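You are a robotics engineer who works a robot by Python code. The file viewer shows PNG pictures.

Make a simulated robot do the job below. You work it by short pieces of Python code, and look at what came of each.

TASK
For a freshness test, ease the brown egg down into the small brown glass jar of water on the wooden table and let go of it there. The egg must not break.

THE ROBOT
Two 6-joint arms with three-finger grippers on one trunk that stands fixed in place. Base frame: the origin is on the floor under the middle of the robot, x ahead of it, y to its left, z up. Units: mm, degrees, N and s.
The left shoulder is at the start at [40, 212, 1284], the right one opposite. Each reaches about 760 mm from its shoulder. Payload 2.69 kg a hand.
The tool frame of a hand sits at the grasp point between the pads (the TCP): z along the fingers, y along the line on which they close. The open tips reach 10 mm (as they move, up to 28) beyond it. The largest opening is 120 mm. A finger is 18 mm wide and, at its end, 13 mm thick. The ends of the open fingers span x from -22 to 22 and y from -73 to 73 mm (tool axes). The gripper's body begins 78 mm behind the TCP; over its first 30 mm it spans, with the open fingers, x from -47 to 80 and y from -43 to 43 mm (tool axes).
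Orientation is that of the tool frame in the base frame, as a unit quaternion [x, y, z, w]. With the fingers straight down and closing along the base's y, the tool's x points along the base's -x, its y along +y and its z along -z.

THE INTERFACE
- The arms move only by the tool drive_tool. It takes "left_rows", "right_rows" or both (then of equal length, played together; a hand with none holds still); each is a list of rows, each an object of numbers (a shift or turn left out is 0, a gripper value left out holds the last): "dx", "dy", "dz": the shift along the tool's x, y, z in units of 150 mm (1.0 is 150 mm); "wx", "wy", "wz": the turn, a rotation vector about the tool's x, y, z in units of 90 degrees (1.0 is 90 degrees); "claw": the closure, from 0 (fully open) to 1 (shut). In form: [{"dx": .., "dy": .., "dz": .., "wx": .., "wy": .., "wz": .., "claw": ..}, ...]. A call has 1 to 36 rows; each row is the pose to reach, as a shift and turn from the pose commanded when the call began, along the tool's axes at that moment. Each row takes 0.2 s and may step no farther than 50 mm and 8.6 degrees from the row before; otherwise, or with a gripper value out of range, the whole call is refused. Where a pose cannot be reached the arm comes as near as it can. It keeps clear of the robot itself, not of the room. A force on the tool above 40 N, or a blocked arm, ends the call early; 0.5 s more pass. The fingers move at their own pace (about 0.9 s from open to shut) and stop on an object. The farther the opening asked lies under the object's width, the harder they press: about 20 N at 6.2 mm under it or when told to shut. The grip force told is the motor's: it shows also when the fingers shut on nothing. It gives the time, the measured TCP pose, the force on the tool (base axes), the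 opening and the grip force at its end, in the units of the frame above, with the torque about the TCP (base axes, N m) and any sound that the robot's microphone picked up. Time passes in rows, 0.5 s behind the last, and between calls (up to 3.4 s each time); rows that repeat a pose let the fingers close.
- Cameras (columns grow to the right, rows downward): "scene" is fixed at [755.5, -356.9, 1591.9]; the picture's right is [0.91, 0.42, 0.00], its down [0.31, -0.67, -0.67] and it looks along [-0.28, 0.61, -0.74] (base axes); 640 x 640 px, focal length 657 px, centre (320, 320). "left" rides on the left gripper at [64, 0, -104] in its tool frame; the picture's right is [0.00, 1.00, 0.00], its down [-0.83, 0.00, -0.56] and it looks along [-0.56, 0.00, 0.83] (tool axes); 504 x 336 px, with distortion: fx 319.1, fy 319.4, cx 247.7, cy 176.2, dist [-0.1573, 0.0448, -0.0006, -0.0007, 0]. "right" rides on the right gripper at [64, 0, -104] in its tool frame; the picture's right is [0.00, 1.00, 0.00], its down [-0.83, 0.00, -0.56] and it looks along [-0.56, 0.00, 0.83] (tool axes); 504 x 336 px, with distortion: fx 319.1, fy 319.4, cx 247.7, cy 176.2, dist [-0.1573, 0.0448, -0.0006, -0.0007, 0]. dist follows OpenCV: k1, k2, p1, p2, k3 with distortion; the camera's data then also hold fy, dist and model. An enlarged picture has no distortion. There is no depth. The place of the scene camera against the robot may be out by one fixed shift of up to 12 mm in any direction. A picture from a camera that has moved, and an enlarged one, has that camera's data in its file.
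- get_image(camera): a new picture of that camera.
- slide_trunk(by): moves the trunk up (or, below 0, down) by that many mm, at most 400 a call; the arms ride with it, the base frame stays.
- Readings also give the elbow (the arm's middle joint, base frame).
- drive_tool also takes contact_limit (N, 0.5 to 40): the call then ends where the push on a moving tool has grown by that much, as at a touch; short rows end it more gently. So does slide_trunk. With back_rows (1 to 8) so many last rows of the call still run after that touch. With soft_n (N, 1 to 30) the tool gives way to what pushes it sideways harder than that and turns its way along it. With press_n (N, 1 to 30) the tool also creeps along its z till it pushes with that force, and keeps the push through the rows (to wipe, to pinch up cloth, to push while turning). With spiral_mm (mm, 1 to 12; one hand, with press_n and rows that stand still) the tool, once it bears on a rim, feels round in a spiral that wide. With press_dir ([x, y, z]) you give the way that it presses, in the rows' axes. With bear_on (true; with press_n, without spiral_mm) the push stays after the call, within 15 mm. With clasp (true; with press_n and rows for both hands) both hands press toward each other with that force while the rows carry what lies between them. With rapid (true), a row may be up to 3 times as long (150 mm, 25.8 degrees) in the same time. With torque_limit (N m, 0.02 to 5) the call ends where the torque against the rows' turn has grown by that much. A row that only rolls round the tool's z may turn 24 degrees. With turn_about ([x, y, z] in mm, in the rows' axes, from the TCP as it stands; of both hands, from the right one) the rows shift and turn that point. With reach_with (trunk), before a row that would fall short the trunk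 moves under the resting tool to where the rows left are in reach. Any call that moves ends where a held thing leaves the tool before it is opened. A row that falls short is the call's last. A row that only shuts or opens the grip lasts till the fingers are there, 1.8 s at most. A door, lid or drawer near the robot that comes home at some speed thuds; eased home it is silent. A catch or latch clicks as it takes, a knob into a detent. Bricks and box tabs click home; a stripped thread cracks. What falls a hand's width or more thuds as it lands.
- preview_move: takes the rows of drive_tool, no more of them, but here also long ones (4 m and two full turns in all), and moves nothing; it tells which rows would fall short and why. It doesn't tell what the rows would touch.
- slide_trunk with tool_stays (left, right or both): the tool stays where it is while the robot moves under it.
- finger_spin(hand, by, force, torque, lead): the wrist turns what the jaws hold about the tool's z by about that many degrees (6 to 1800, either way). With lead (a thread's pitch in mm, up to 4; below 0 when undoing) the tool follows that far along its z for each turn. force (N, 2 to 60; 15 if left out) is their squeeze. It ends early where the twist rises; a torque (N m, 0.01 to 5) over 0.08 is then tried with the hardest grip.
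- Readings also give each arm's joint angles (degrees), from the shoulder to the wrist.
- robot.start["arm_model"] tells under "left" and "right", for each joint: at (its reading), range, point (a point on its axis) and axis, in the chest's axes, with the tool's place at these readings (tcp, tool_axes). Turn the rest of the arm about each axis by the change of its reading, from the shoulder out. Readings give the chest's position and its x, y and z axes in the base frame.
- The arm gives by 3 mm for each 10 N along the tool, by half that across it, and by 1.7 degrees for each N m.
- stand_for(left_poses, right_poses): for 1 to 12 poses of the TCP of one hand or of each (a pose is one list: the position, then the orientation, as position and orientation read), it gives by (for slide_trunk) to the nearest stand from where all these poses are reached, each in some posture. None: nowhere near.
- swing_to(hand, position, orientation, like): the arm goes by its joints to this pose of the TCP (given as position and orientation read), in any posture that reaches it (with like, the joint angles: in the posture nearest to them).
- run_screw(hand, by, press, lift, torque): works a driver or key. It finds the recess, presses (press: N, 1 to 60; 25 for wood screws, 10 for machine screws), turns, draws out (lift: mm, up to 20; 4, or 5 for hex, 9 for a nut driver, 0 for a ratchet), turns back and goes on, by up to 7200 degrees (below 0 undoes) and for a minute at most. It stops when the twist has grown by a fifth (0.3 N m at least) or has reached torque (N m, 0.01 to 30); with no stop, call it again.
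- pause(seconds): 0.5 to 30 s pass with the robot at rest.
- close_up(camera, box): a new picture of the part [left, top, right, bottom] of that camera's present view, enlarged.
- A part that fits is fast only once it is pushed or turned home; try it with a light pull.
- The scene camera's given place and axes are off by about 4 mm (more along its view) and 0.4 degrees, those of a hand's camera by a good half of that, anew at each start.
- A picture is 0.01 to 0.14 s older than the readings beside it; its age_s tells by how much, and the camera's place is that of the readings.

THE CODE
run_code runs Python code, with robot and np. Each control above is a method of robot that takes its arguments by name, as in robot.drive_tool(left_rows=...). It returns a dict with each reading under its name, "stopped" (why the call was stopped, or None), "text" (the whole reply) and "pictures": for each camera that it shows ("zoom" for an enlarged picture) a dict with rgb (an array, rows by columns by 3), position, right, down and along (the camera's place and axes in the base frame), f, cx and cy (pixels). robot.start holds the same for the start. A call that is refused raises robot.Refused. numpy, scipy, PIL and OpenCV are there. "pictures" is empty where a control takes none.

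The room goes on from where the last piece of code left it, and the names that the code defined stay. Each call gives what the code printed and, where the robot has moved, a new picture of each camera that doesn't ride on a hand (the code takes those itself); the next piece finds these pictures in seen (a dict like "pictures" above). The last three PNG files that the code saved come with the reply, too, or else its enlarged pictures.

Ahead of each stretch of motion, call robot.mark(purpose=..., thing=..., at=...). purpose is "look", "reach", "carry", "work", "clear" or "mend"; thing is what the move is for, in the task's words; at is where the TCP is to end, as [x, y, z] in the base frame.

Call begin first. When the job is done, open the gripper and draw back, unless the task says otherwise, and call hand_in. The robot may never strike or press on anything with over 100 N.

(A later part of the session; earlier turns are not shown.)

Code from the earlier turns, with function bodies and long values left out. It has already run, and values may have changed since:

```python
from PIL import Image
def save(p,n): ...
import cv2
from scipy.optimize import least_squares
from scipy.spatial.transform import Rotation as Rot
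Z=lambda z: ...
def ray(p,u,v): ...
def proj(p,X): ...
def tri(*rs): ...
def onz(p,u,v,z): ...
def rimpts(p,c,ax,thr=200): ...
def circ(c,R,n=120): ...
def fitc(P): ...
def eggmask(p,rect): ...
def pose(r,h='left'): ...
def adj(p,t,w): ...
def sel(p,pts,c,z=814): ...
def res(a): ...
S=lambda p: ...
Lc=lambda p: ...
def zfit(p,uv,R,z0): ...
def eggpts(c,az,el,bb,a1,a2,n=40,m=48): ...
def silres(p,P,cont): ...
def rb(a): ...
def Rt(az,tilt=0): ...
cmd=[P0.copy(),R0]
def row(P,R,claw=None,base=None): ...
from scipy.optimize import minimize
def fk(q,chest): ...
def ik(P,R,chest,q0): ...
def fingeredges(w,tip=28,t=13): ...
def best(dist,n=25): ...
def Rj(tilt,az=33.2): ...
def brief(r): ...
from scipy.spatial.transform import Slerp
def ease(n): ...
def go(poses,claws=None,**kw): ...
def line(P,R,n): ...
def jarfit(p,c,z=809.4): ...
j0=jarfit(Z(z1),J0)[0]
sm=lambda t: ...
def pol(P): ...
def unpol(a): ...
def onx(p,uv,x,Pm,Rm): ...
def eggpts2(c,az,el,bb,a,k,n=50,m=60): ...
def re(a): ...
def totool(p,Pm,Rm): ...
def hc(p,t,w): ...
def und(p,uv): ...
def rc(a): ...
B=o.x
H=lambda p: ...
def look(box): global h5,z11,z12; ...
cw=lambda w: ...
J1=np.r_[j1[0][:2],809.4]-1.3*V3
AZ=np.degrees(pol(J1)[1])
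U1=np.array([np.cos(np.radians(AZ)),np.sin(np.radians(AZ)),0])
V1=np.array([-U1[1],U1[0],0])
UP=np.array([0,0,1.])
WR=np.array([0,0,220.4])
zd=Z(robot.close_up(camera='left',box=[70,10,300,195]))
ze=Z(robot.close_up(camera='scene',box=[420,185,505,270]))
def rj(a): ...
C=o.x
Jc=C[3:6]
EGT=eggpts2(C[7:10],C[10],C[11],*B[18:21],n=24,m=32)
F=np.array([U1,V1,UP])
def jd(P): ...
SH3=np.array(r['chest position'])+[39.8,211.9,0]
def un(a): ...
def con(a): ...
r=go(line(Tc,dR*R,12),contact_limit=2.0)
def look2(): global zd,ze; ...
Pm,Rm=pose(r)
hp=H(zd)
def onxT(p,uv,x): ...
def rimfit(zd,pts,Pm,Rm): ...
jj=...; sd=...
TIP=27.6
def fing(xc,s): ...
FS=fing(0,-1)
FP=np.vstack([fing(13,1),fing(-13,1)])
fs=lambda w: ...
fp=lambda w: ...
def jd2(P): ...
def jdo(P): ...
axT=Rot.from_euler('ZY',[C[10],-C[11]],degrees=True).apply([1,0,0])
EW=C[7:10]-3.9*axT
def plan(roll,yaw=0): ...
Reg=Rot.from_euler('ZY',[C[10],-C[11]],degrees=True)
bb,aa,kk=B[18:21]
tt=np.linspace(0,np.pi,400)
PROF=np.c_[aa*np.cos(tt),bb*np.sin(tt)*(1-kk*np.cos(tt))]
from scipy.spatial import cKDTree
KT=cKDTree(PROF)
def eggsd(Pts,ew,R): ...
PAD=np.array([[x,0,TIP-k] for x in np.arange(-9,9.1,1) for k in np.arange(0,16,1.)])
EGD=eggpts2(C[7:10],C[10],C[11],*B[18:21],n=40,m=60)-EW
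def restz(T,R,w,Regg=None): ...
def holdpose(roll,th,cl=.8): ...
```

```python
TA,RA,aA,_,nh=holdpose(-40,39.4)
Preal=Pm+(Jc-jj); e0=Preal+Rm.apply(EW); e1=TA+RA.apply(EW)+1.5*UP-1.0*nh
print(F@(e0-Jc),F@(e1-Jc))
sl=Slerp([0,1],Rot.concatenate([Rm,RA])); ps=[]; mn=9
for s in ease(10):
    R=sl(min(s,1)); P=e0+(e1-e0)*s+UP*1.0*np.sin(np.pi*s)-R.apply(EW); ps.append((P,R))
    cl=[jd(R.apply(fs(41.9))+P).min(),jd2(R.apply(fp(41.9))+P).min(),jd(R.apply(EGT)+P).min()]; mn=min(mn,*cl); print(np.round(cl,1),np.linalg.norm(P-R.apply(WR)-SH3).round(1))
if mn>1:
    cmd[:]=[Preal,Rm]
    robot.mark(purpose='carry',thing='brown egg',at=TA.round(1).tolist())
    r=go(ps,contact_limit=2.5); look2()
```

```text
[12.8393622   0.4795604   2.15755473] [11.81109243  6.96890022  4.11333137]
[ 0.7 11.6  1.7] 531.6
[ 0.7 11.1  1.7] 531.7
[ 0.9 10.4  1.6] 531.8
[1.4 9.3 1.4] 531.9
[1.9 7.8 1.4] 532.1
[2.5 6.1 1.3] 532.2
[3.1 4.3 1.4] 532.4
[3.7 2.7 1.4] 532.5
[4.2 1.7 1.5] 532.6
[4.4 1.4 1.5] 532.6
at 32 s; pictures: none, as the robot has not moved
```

```python
ps=[]
for i,s in enumerate(ease(10)):
    R=sl(min(s,1)); ps.append((e0+(e1-e0)*s+UP*1.5*np.sin(np.pi*(i+1)/10)-R.apply(EW),R))
cmd[:]=[Preal,Rm]
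robot.mark(purpose='carry',thing='brown egg',at=TA.round(1).tolist())
r=go(ps,contact_limit=2.5); look2()
```

```text
{'stopped': None, 'time': 34.6, 'left_position': [597.8, 583.3, 828.7], 'left_orientation': [0.14, 0.931, 0.225, 0.252], 'left_force': [-0.7, -0.1, -0.3], 'left_ft_torque': [-0.02, 0.0, -0.04], 'left_opening': 41.9, 'left_finger_force': 2.1, 'left_joint angles': [78.4, 34.6, 0.0, 26.7, 6.0, -67.6, -49.1], 'chest position': [-0.1, 0.7, 977.8]}
  > left joints allow a turn about the tool's z of: [120.0, -220.0]
err [-0.9 -2.6  0.5] [0.21 0.04 0.06]
egg mid rel jar (if held) [7.46553556 8.34819234 3.6082255 ] finger clr 1.5310084757448976 egg clr 3.246735519245398
jar [603.85 579.89  40.  ] [-1.17041734  0.60259708] 42.932142970040466
at 35 s; pictures: scene, zd.png, ze.png
```

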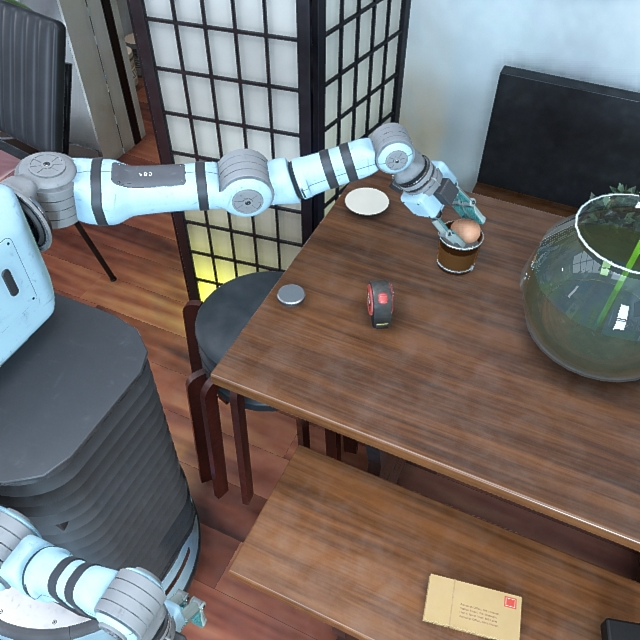

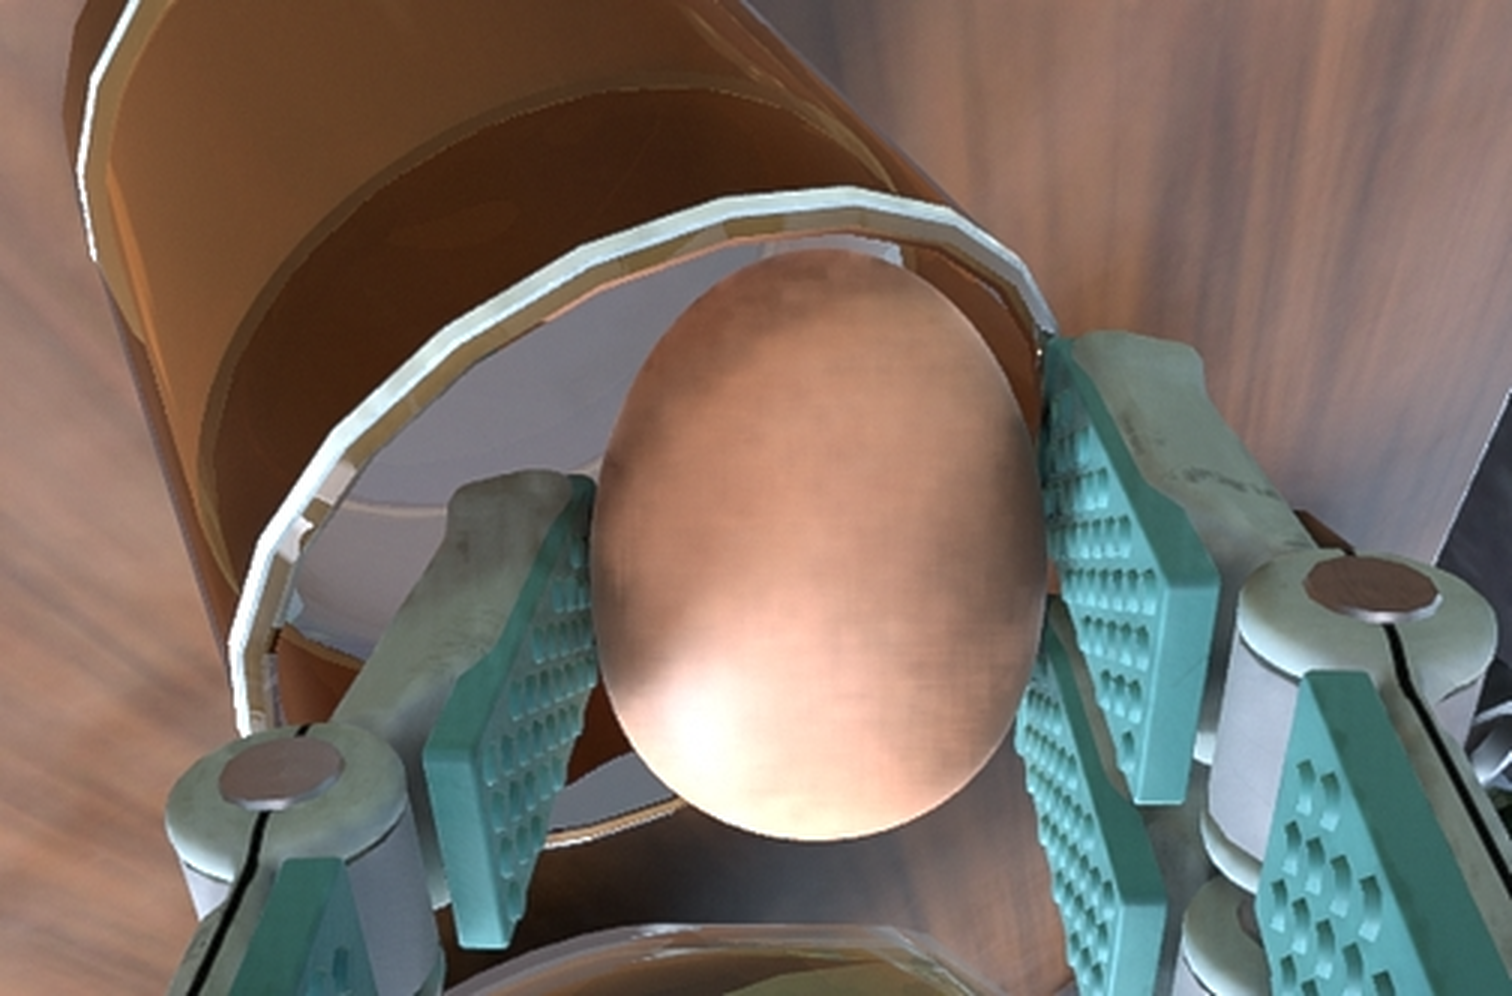

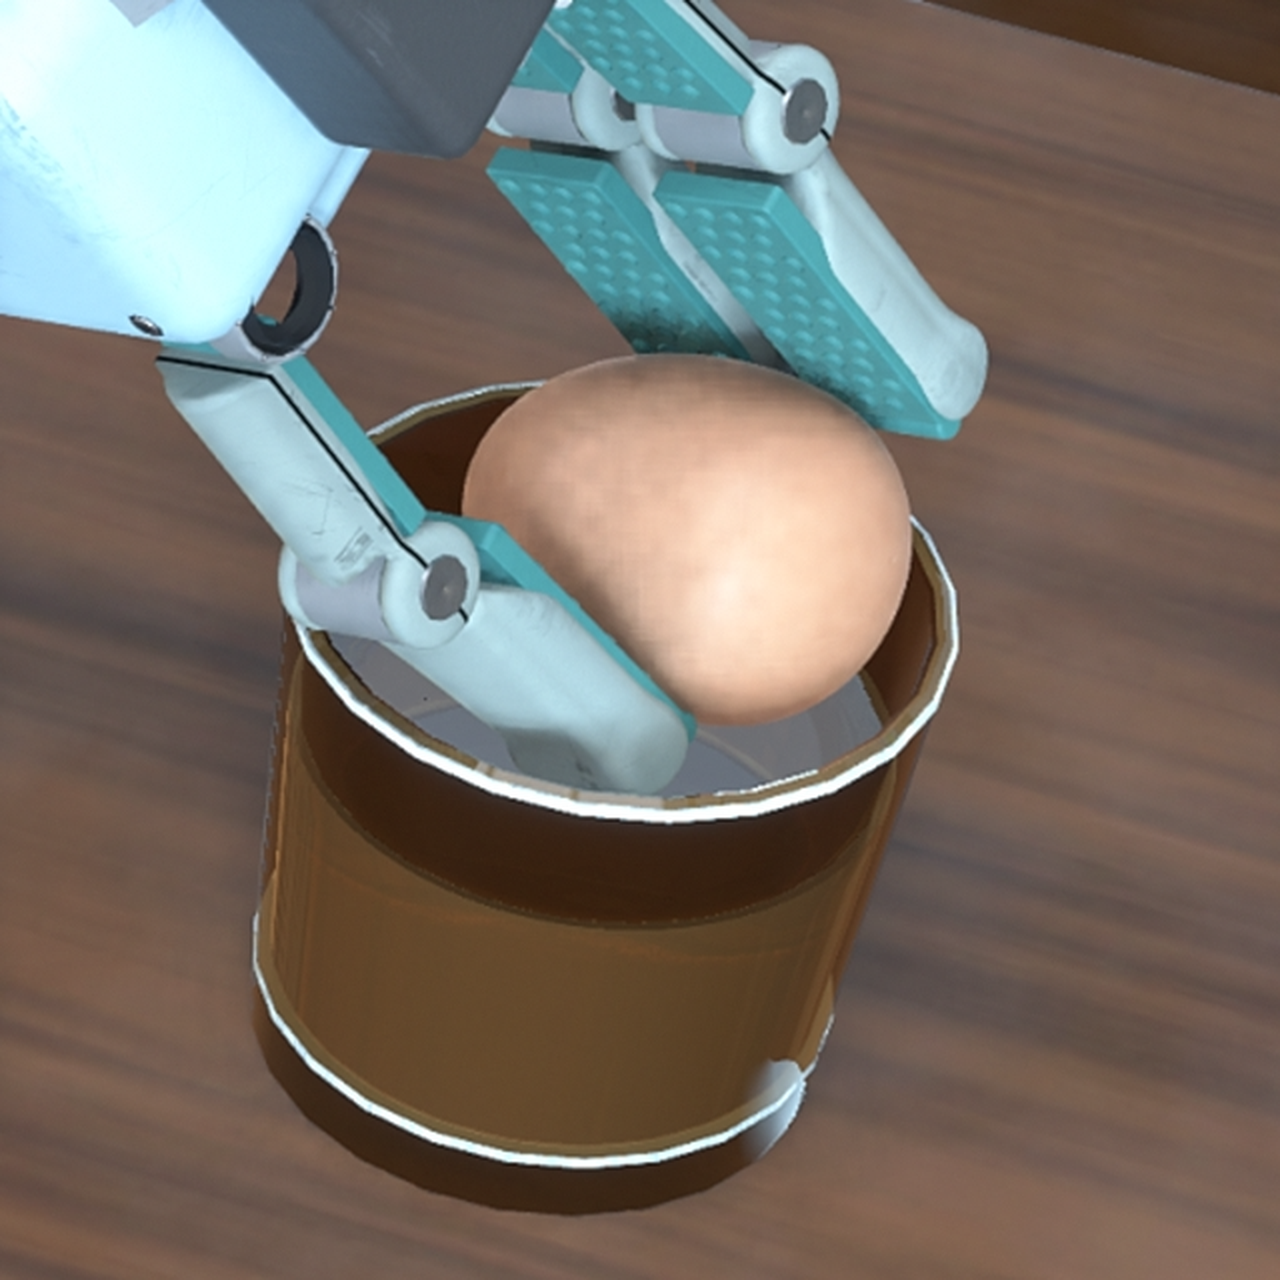

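```python
Pm,Rm=pose(r)
rimpx=[(238,725),(228,647),(254,545),(327,432),(442,327),(578,246),(716,197),(845,185),(948,205),(1020,256),(1056,325),(560,846),(670,817)]
jj,sd=rimfit(zd,rimpx,Pm,Rm); print('rim now',jj,sd,F@(jj-Jc))
Preal=Pm+(Jc-jj)
def clr(P,R,w=41.9): return np.round([jd(R.apply(fs(w))+P).min(),jd2(R.apply(fp(w))+P).min(),jd(R.apply(EGT)+P).min()],1)
print('egg',F@(Preal+Rm.apply(EW)-Jc),clr(Preal,Rm),'target',aA)
# scene check
rimS=np.array([(370,430),(440,397),(530,381),(302,660),(350,722),(420,770),(505,805),(600,822),(690,824),(785,807),(865,773),(922,722),(957,660),(958,595),(930,535)])/2
fS=[(-9,-1,0,(697,724)),(-9,-1,1,(498,522)),(-22,1,0,(953,440)),(-22,1,1,(767,212)),(-4,1,1,(651,197)),(22,1,1,(485,173)),(4,1,1,(599,189))]
def rs(a):
    sp=adj(S(ze),a[:3],[0,0,0]); st=totool(sp,Pm,Rm); out=[a[:3]/4,[(a[3:6]-jj)@sp['along']/.5]]
    for x,s,k,uv in fS: out.append((proj(st,[x,s*C[12],C[13]-k*B[11]])[0]-np.array(uv)/2)/st['f']*1200/.4)
    P=np.array([onz(sp,u,v,a[5]) for u,v in rimS]); out.append((np.hypot(*(P[:,:2]-a[3:5]).T)-a[6])/.4); return np.concatenate(out)
o=least_squares(rs,[0,0,0,*jj,40.8]); print(o.x.round(1),o.cost,F@(o.x[3:6]-jj))
print(restz(Preal,Rm,43.4))
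```

```text
rim now [602.9121737  580.18746516 809.02818148] 0.35146818362640486 [-2.14221689  0.03078007  1.47774106]
egg [11.853453    5.29887603  3.15774682] [3.3 0.2 2. ] target [12.48851063  7.70449834  2.61333137]
[ -1.5  -1.7   1.5 601.7 579.5 808.9  41.2] 18.414664276751324 [-1.38713644  0.06941725 -0.11001988]
(np.float64(-3.0), array([-17. ,  -4.6]))
at 35 s; pictures: none, as the robot has not moved
```

```python
cmd[:]=[Preal,Rm]
robot.mark(purpose='carry',thing='brown egg',at=Pm.round(1).tolist())
r=go([tuple(cmd)]*2,claws=[cw(43.5)]*2); look2()
```

```text
{'stopped': None, 'time': 35.2, 'left_position': [598.3, 583.4, 829.8], 'left_orientation': [0.14, 0.931, 0.225, 0.251], 'left_force': [0.5, -0.5, -1.0], 'left_ft_torque': [-0.04, 0.02, -0.01], 'left_opening': 44.7, 'left_finger_force': 0.2, 'left_joint angles': [78.7, 34.5, 0.0, 26.1, 5.9, -67.3, -49.2], 'chest position': [-0.2, 0.6, 977.9]}
  > left joints allow a turn about the tool's z of: [120.0, -220.0]
err [-1.3 -1.   2.6] [0.02 0.11 0.03]
egg mid rel jar (if held) [7.91355377 8.18784938 4.69468589] finger clr 2.642145689320273 egg clr 3.492830042841572
jar [603.84 579.96  40.04] [-1.14078096  0.66679743] 42.90000582750534
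at 35 s; pictures: scene, zd.png, ze.png
```

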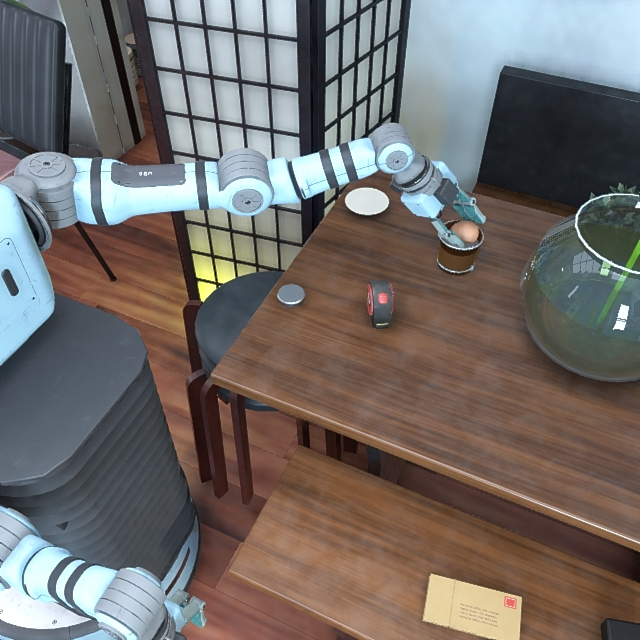

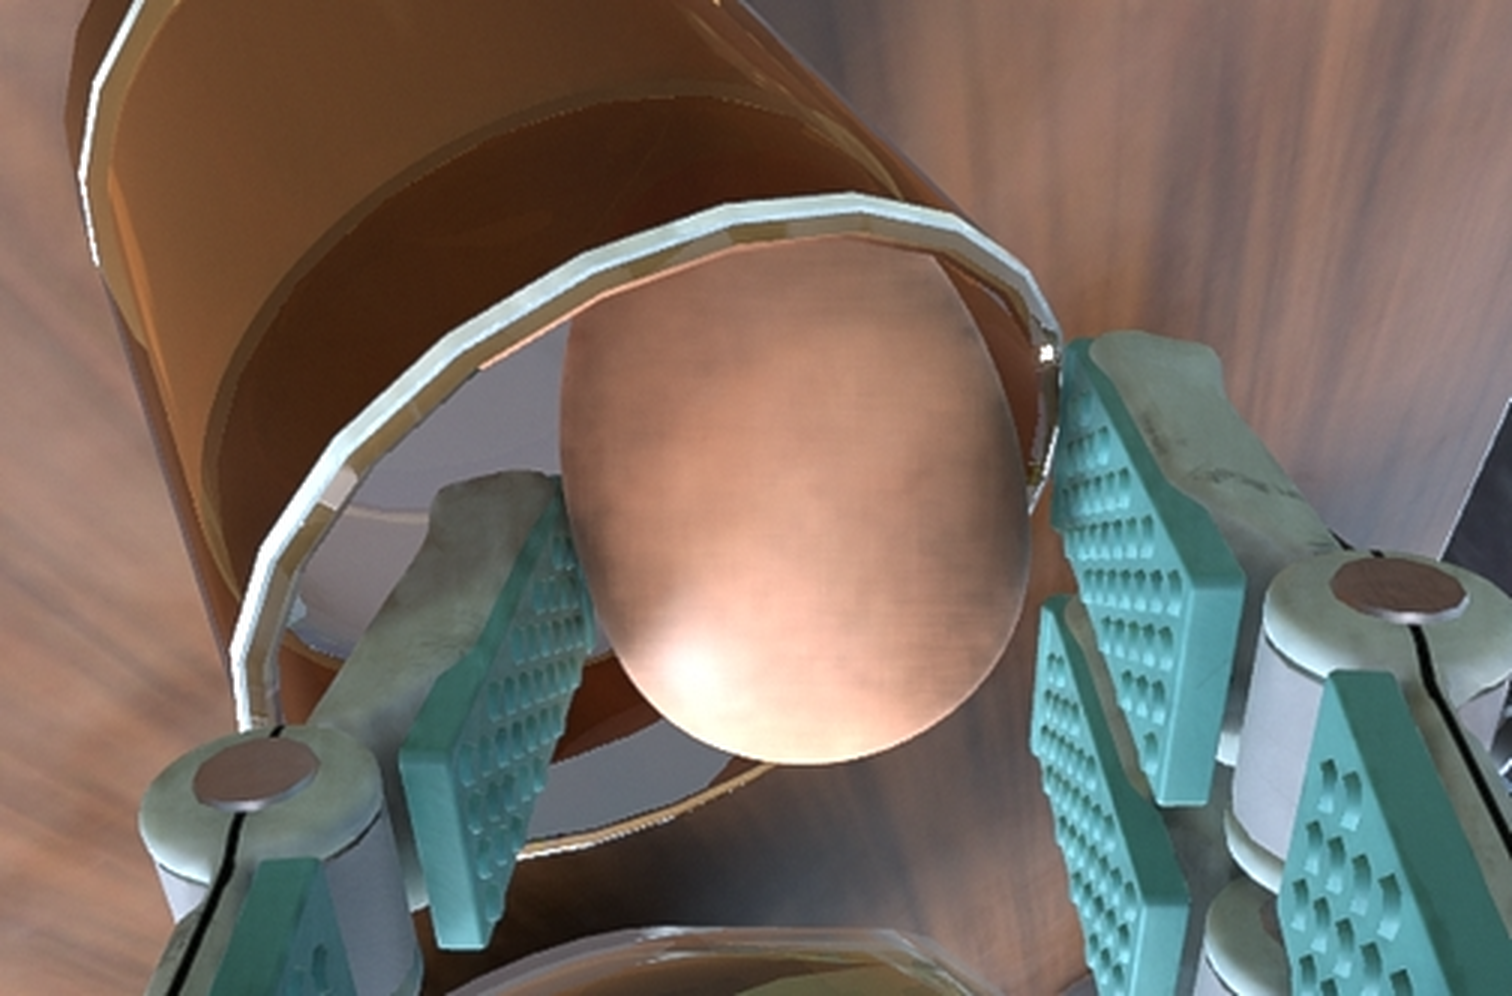

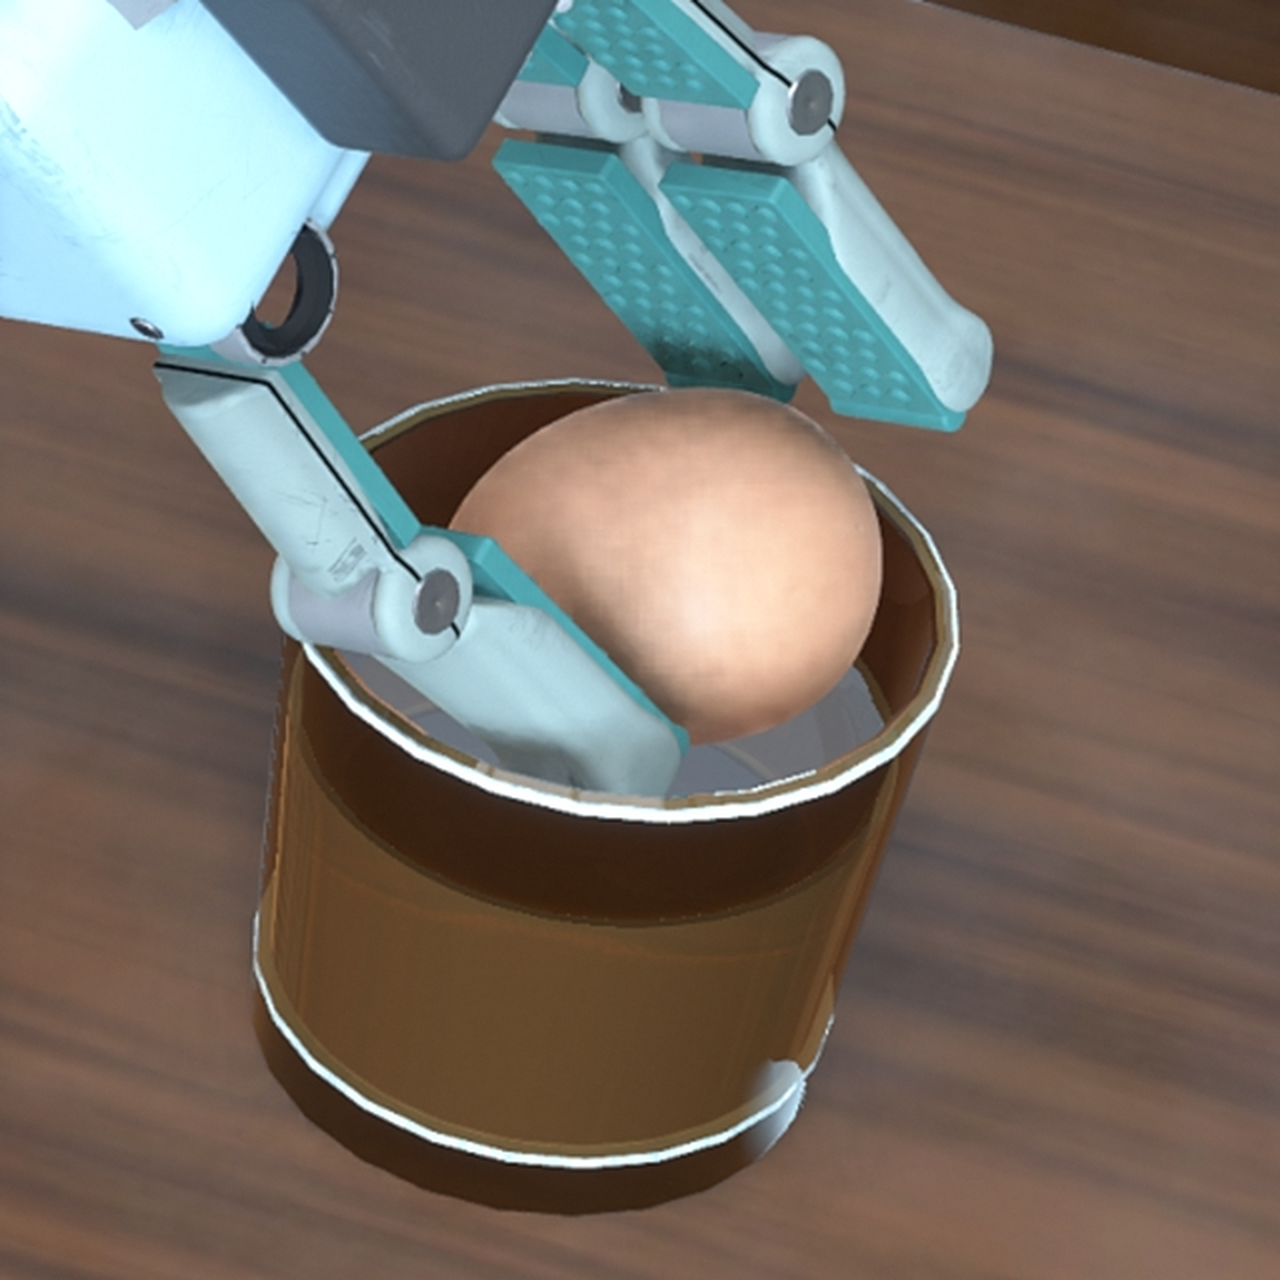

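```python
Pm,Rm=pose(r)
rimpx=[(240,730),(229,655),(257,552),(331,439),(447,333),(584,252),(722,204),(850,191),(953,211),(1025,262),(1061,335),(1061,420),(530,858),(650,828)]
jj,sd=rimfit(zd,rimpx,Pm,Rm); Preal=Pm+(Jc-jj)+.5*U1; print(jj,sd,clr(Preal,Rm,44.7),restz(Preal,Rm,44.7))
for az in (45,65,85,105):
    d=-(np.cos(np.radians(az))*U1+np.sin(np.radians(az))*V1); print('az',az)
    for back in (0,2,4,6,8,10,13):
        up=next(u for u in np.arange(-3,30,.25) if clr(Preal+back*d+u*UP,Rm,44.7)[:2].min()>=.6)
        print('    ',back,up,clr(Preal+back*d+up*UP,Rm,44.7)[:2],restz(Preal+back*d+up*UP,Rm,44.7))
```

```text
[603.69872409 580.23637742 810.47054216] 0.2132545638304702 [2.  1.  1.6] (np.float64(-4.0), array([-18. ,  -4.4]))
az 45
     0 -0.5 [1.7 0.8] (np.float64(-5.0), array([-18. ,  -4.4]))
     2 0.25 [0.8 0.8] (np.float64(-8.0), array([-18. ,  -2.5]))
     4 1.75 [0.6 2.3] (np.float64(-13.0), array([-16. ,  -0.4]))
     6 4.0 [0.6 4.7] (None, array([-14. ,   1.7]))
     8 6.0 [0.6 7.2] (None, array([-12. ,   3.8]))
     10 8.75 [ 0.7 10.4] (None, array([-10. ,   5.9]))
     13 12.25 [ 0.6 14.8] (None, array([-7.,  9.]))
az 65
     0 -0.5 [1.7 0.8] (np.float64(-5.0), array([-18. ,  -4.4]))
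     2 0.25 [1.1 0.8] (np.float64(-7.0), array([-18. ,  -2.7]))
     4 1.0 [0.6 1.5] (np.float64(-11.0), array([-17. ,  -0.9]))
     6 3.0 [0.6 3.8] (None, array([-15.,   1.]))
     8 5.25 [0.7 6.8] (None, array([-13. ,   2.9]))
     10 7.5 [0.6 9.7] (None, array([-11. ,   4.8]))
     13 14.5 [ 0.6 17.3] (None, array([-5.,  8.]))
az 85
     0 -0.5 [1.7 0.8] (np.float64(-5.0), array([-18. ,  -4.4]))
     2 0.25 [1.5 0.8] (np.float64(-7.0), array([-18. ,  -3.1]))
     4 0.25 [0.7 0.8] (np.float64(-10.0), array([-18. ,  -1.8]))
     6 1.5 [0.7 2.3] (np.float64(-14.0), array([-17. ,  -0.3]))
     8 3.0 [0.7 4.5] (None, array([-16. ,   1.2]))
     10 6.25 [0.6 8.2] (None, array([-13. ,   2.9]))
     13 15.0 [ 0.6 17.2] (None, array([-5. ,  5.9]))
az 105
     0 -0.5 [1.7 0.8] (np.float64(-5.0), array([-18. ,  -4.4]))
     2 0.25 [2.  0.8] (np.float64(-6.0), array([-18. ,  -3.7]))
     4 0.25 [1.7 0.8] (np.float64(-7.0), array([-18. ,  -2.9]))
     6 0.25 [1.3 0.8] (np.float64(-9.0), array([-18.,  -2.]))
     8 0.0 [0.6 1.1] (np.float64(-12.0), array([-19. ,  -1.1]))
     10 2.5 [0.6 3.9] (None, array([-16. ,   0.2]))
     13 10.75 [ 0.6 12.1] (None, array([-9. ,  2.7]))
at 35 s; pictures: none, as the robot has not moved
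```

```python
d=-(np.cos(np.radians(62))*U1+np.sin(np.radians(62))*V1)
bs=np.linspace(0,7.5,19)[1:]
ps=[(Preal+b_*d+np.interp(b_,[0,2,4,6,8],[0,.25,1.3,3.3,5.5])*UP,Rm) for b_ in bs]
cmd[:]=[Preal,Rm]
robot.mark(purpose='carry',thing='brown egg',at=(Pm+ps[-1][0]-Preal).round(1).tolist())
r=go(ps); look2()
```

```text
{'stopped': None, 'time': 39.3, 'left_position': [599.0, 575.8, 834.5], 'left_orientation': [0.14, 0.931, 0.225, 0.251], 'left_force': [0.0, 0.4, 0.5], 'left_ft_torque': [-0.01, -0.01, 0.0], 'left_opening': 44.4, 'left_finger_force': 0.1, 'left_joint angles': [77.0, 34.1, 0.0, 30.7, 6.1, -70.3, -48.0], 'chest position': [-0.2, 0.7, 977.9]}
  > left joints allow a turn about the tool's z of: [120.0, -220.0]
err [-1.4 -1.5  2.7] [0. 0. 0.]
egg mid rel jar (if held) [4.37206934 1.42708847 9.39468589] finger clr 3.8867909387819863 egg clr 8.24858201919106
jar [603.82 579.96  40.07] [-1.1575716   0.67766363] 42.91636634199114
at 39 s; pictures: scene, zd.png, ze.png
```

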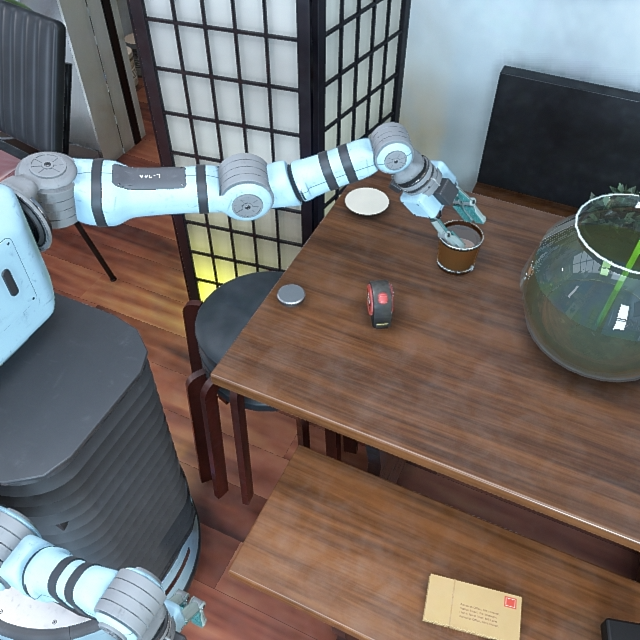

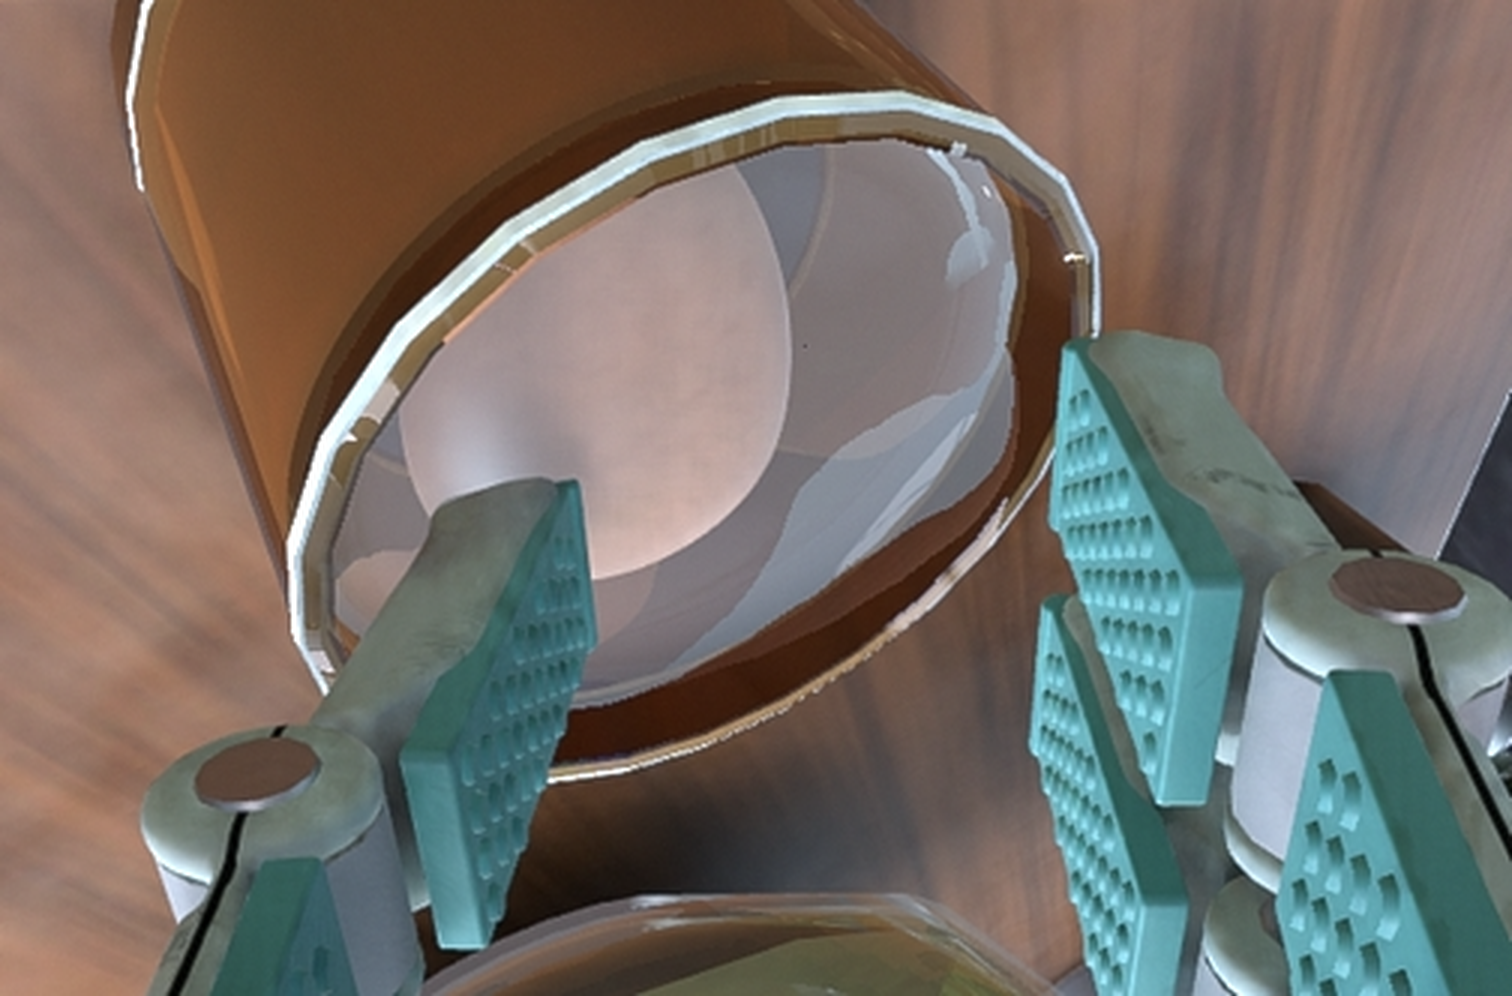

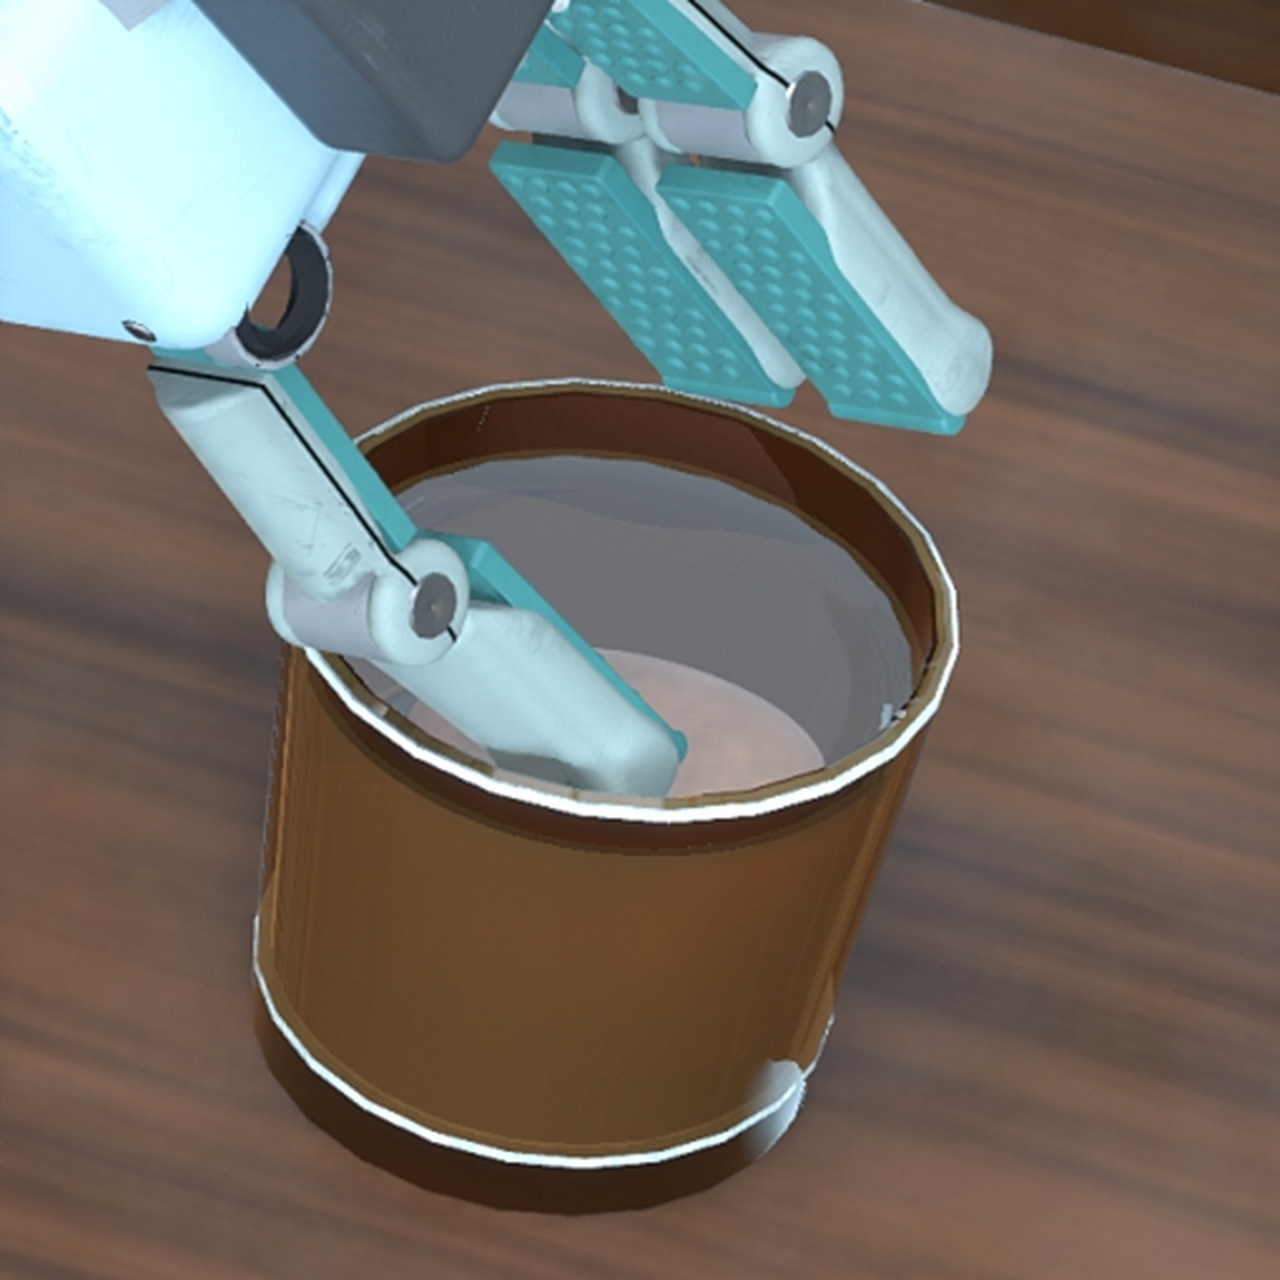

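```python
Pa,Ra=cmd[0].copy(),cmd[1]; ps=[];cl=[]
for i in range(1,13):
    s=sm(i/12); P=Pa+105*s*UP-(12*s+48*s*s)*U1; w=43.5+76.5*sm((i-6)/5); ps.append((P,Ra)); cl.append(max(0,cw(w)))
print([clr(P,R,120*(1-c_)+1)[:2].min() for (P,R),c_ in zip(ps,cl)])
robot.mark(purpose='clear',thing='brown egg',at=ps[-1][0].round(1).tolist())
r=go(ps,cl)
h6=robot.get_image(camera='left')['pictures']['left']; save(h6,'h6.png')
zf=Z(robot.close_up(camera='scene',box=[405,190,520,305])); Image.fromarray(zf['rgb']).resize((1000,1000),Image.LANCZOS).save('zf.png')
jj=jarfit(zf,J1)[0]; print('jar moved',np.linalg.norm(jj[:2]-j0[:2]))
```

```text
[np.float64(2.0), np.float64(4.7), np.float64(7.4), np.float64(13.6), np.float64(22.6), np.float64(34.7), np.float64(45.8), np.float64(53.4), np.float64(58.7), np.float64(62.7), np.float64(66.5), np.float64(68.5)]
{'stopped': None, 'time': 41.9, 'left_position': [547.8, 543.5, 939.4], 'left_orientation': [0.14, 0.931, 0.225, 0.252], 'left_force': [0.5, 0.5, -0.3], 'left_ft_torque': [-0.02, 0.02, 0.01], 'left_opening': 120.1, 'left_finger_force': 0.0, 'left_joint angles': [75.3, 36.5, 0.0, 62.5, 8.3, -100.4, -45.0], 'chest position': [-0.2, 0.6, 977.9]}
  > left joints allow a turn about the tool's z of: [120.0, -210.0]
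err [-2.2 -1.2  2.6] [-0.02 -0.11 -0.03]
jar moved 42.73113735907341
at 42 s; pictures: scene, h6.png, zf.png
```

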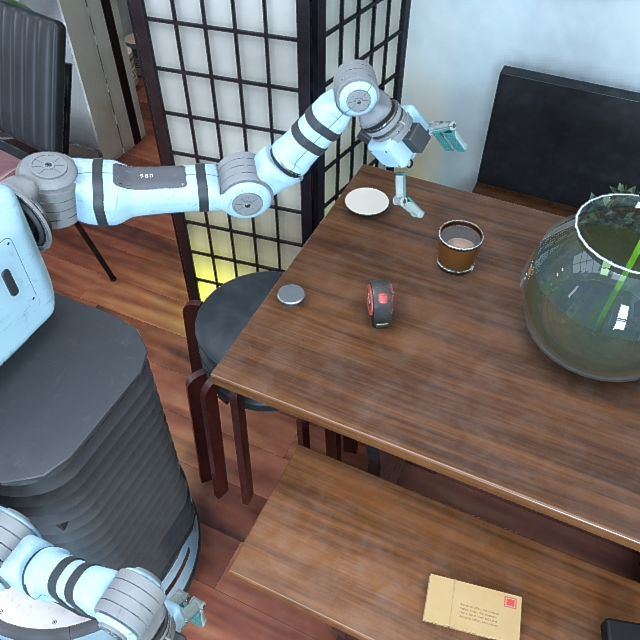

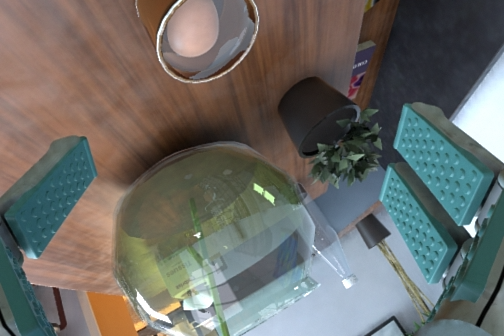

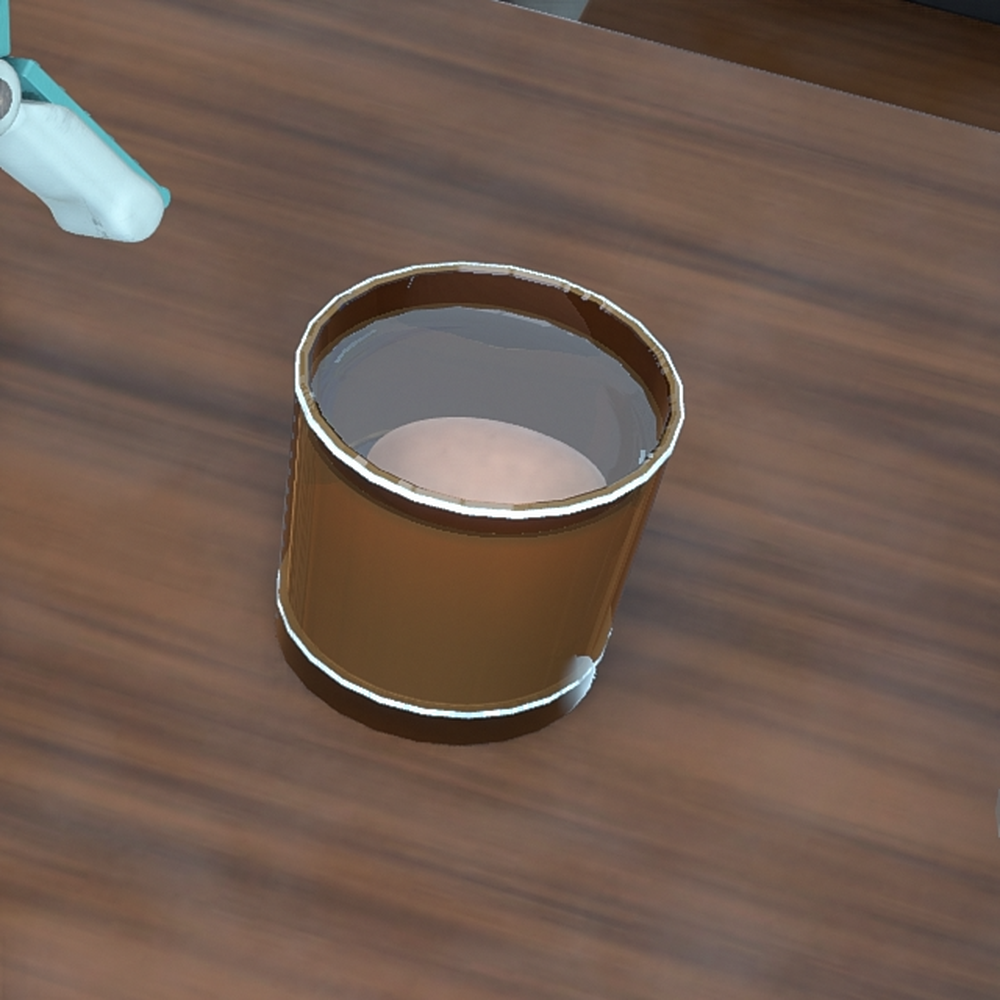

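```python
zg=Z(robot.close_up(camera='left',box=[130,0,270,92])); Image.fromarray(zg['rgb']).resize((1008,664),Image.LANCZOS).save('zg.png')
```

```text
at 42 s; pictures: zg.png
```

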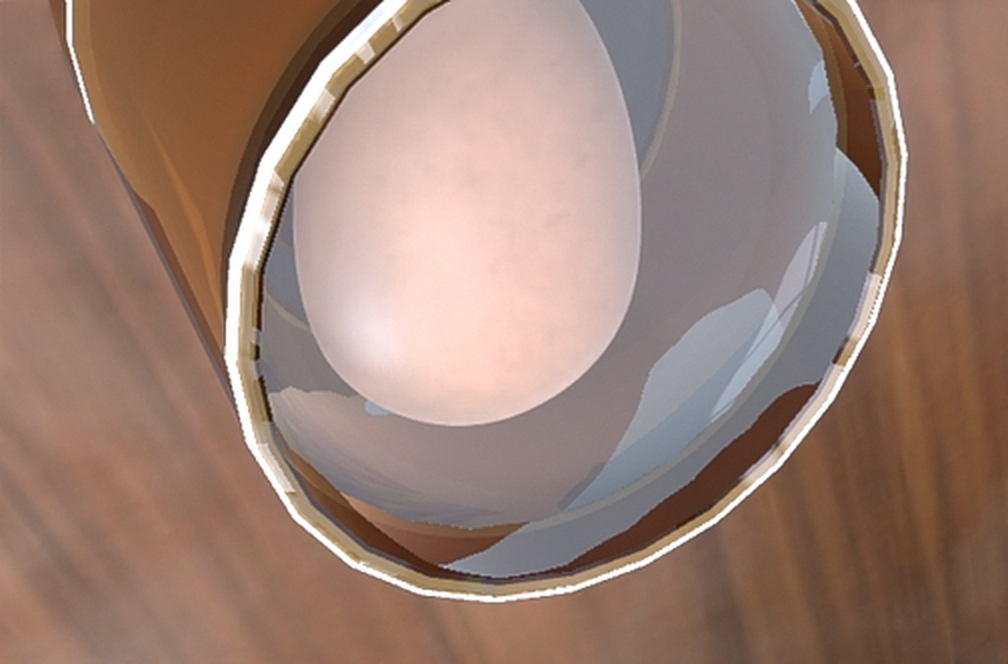

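Request:
hand_in()

```text
Handed in.
```

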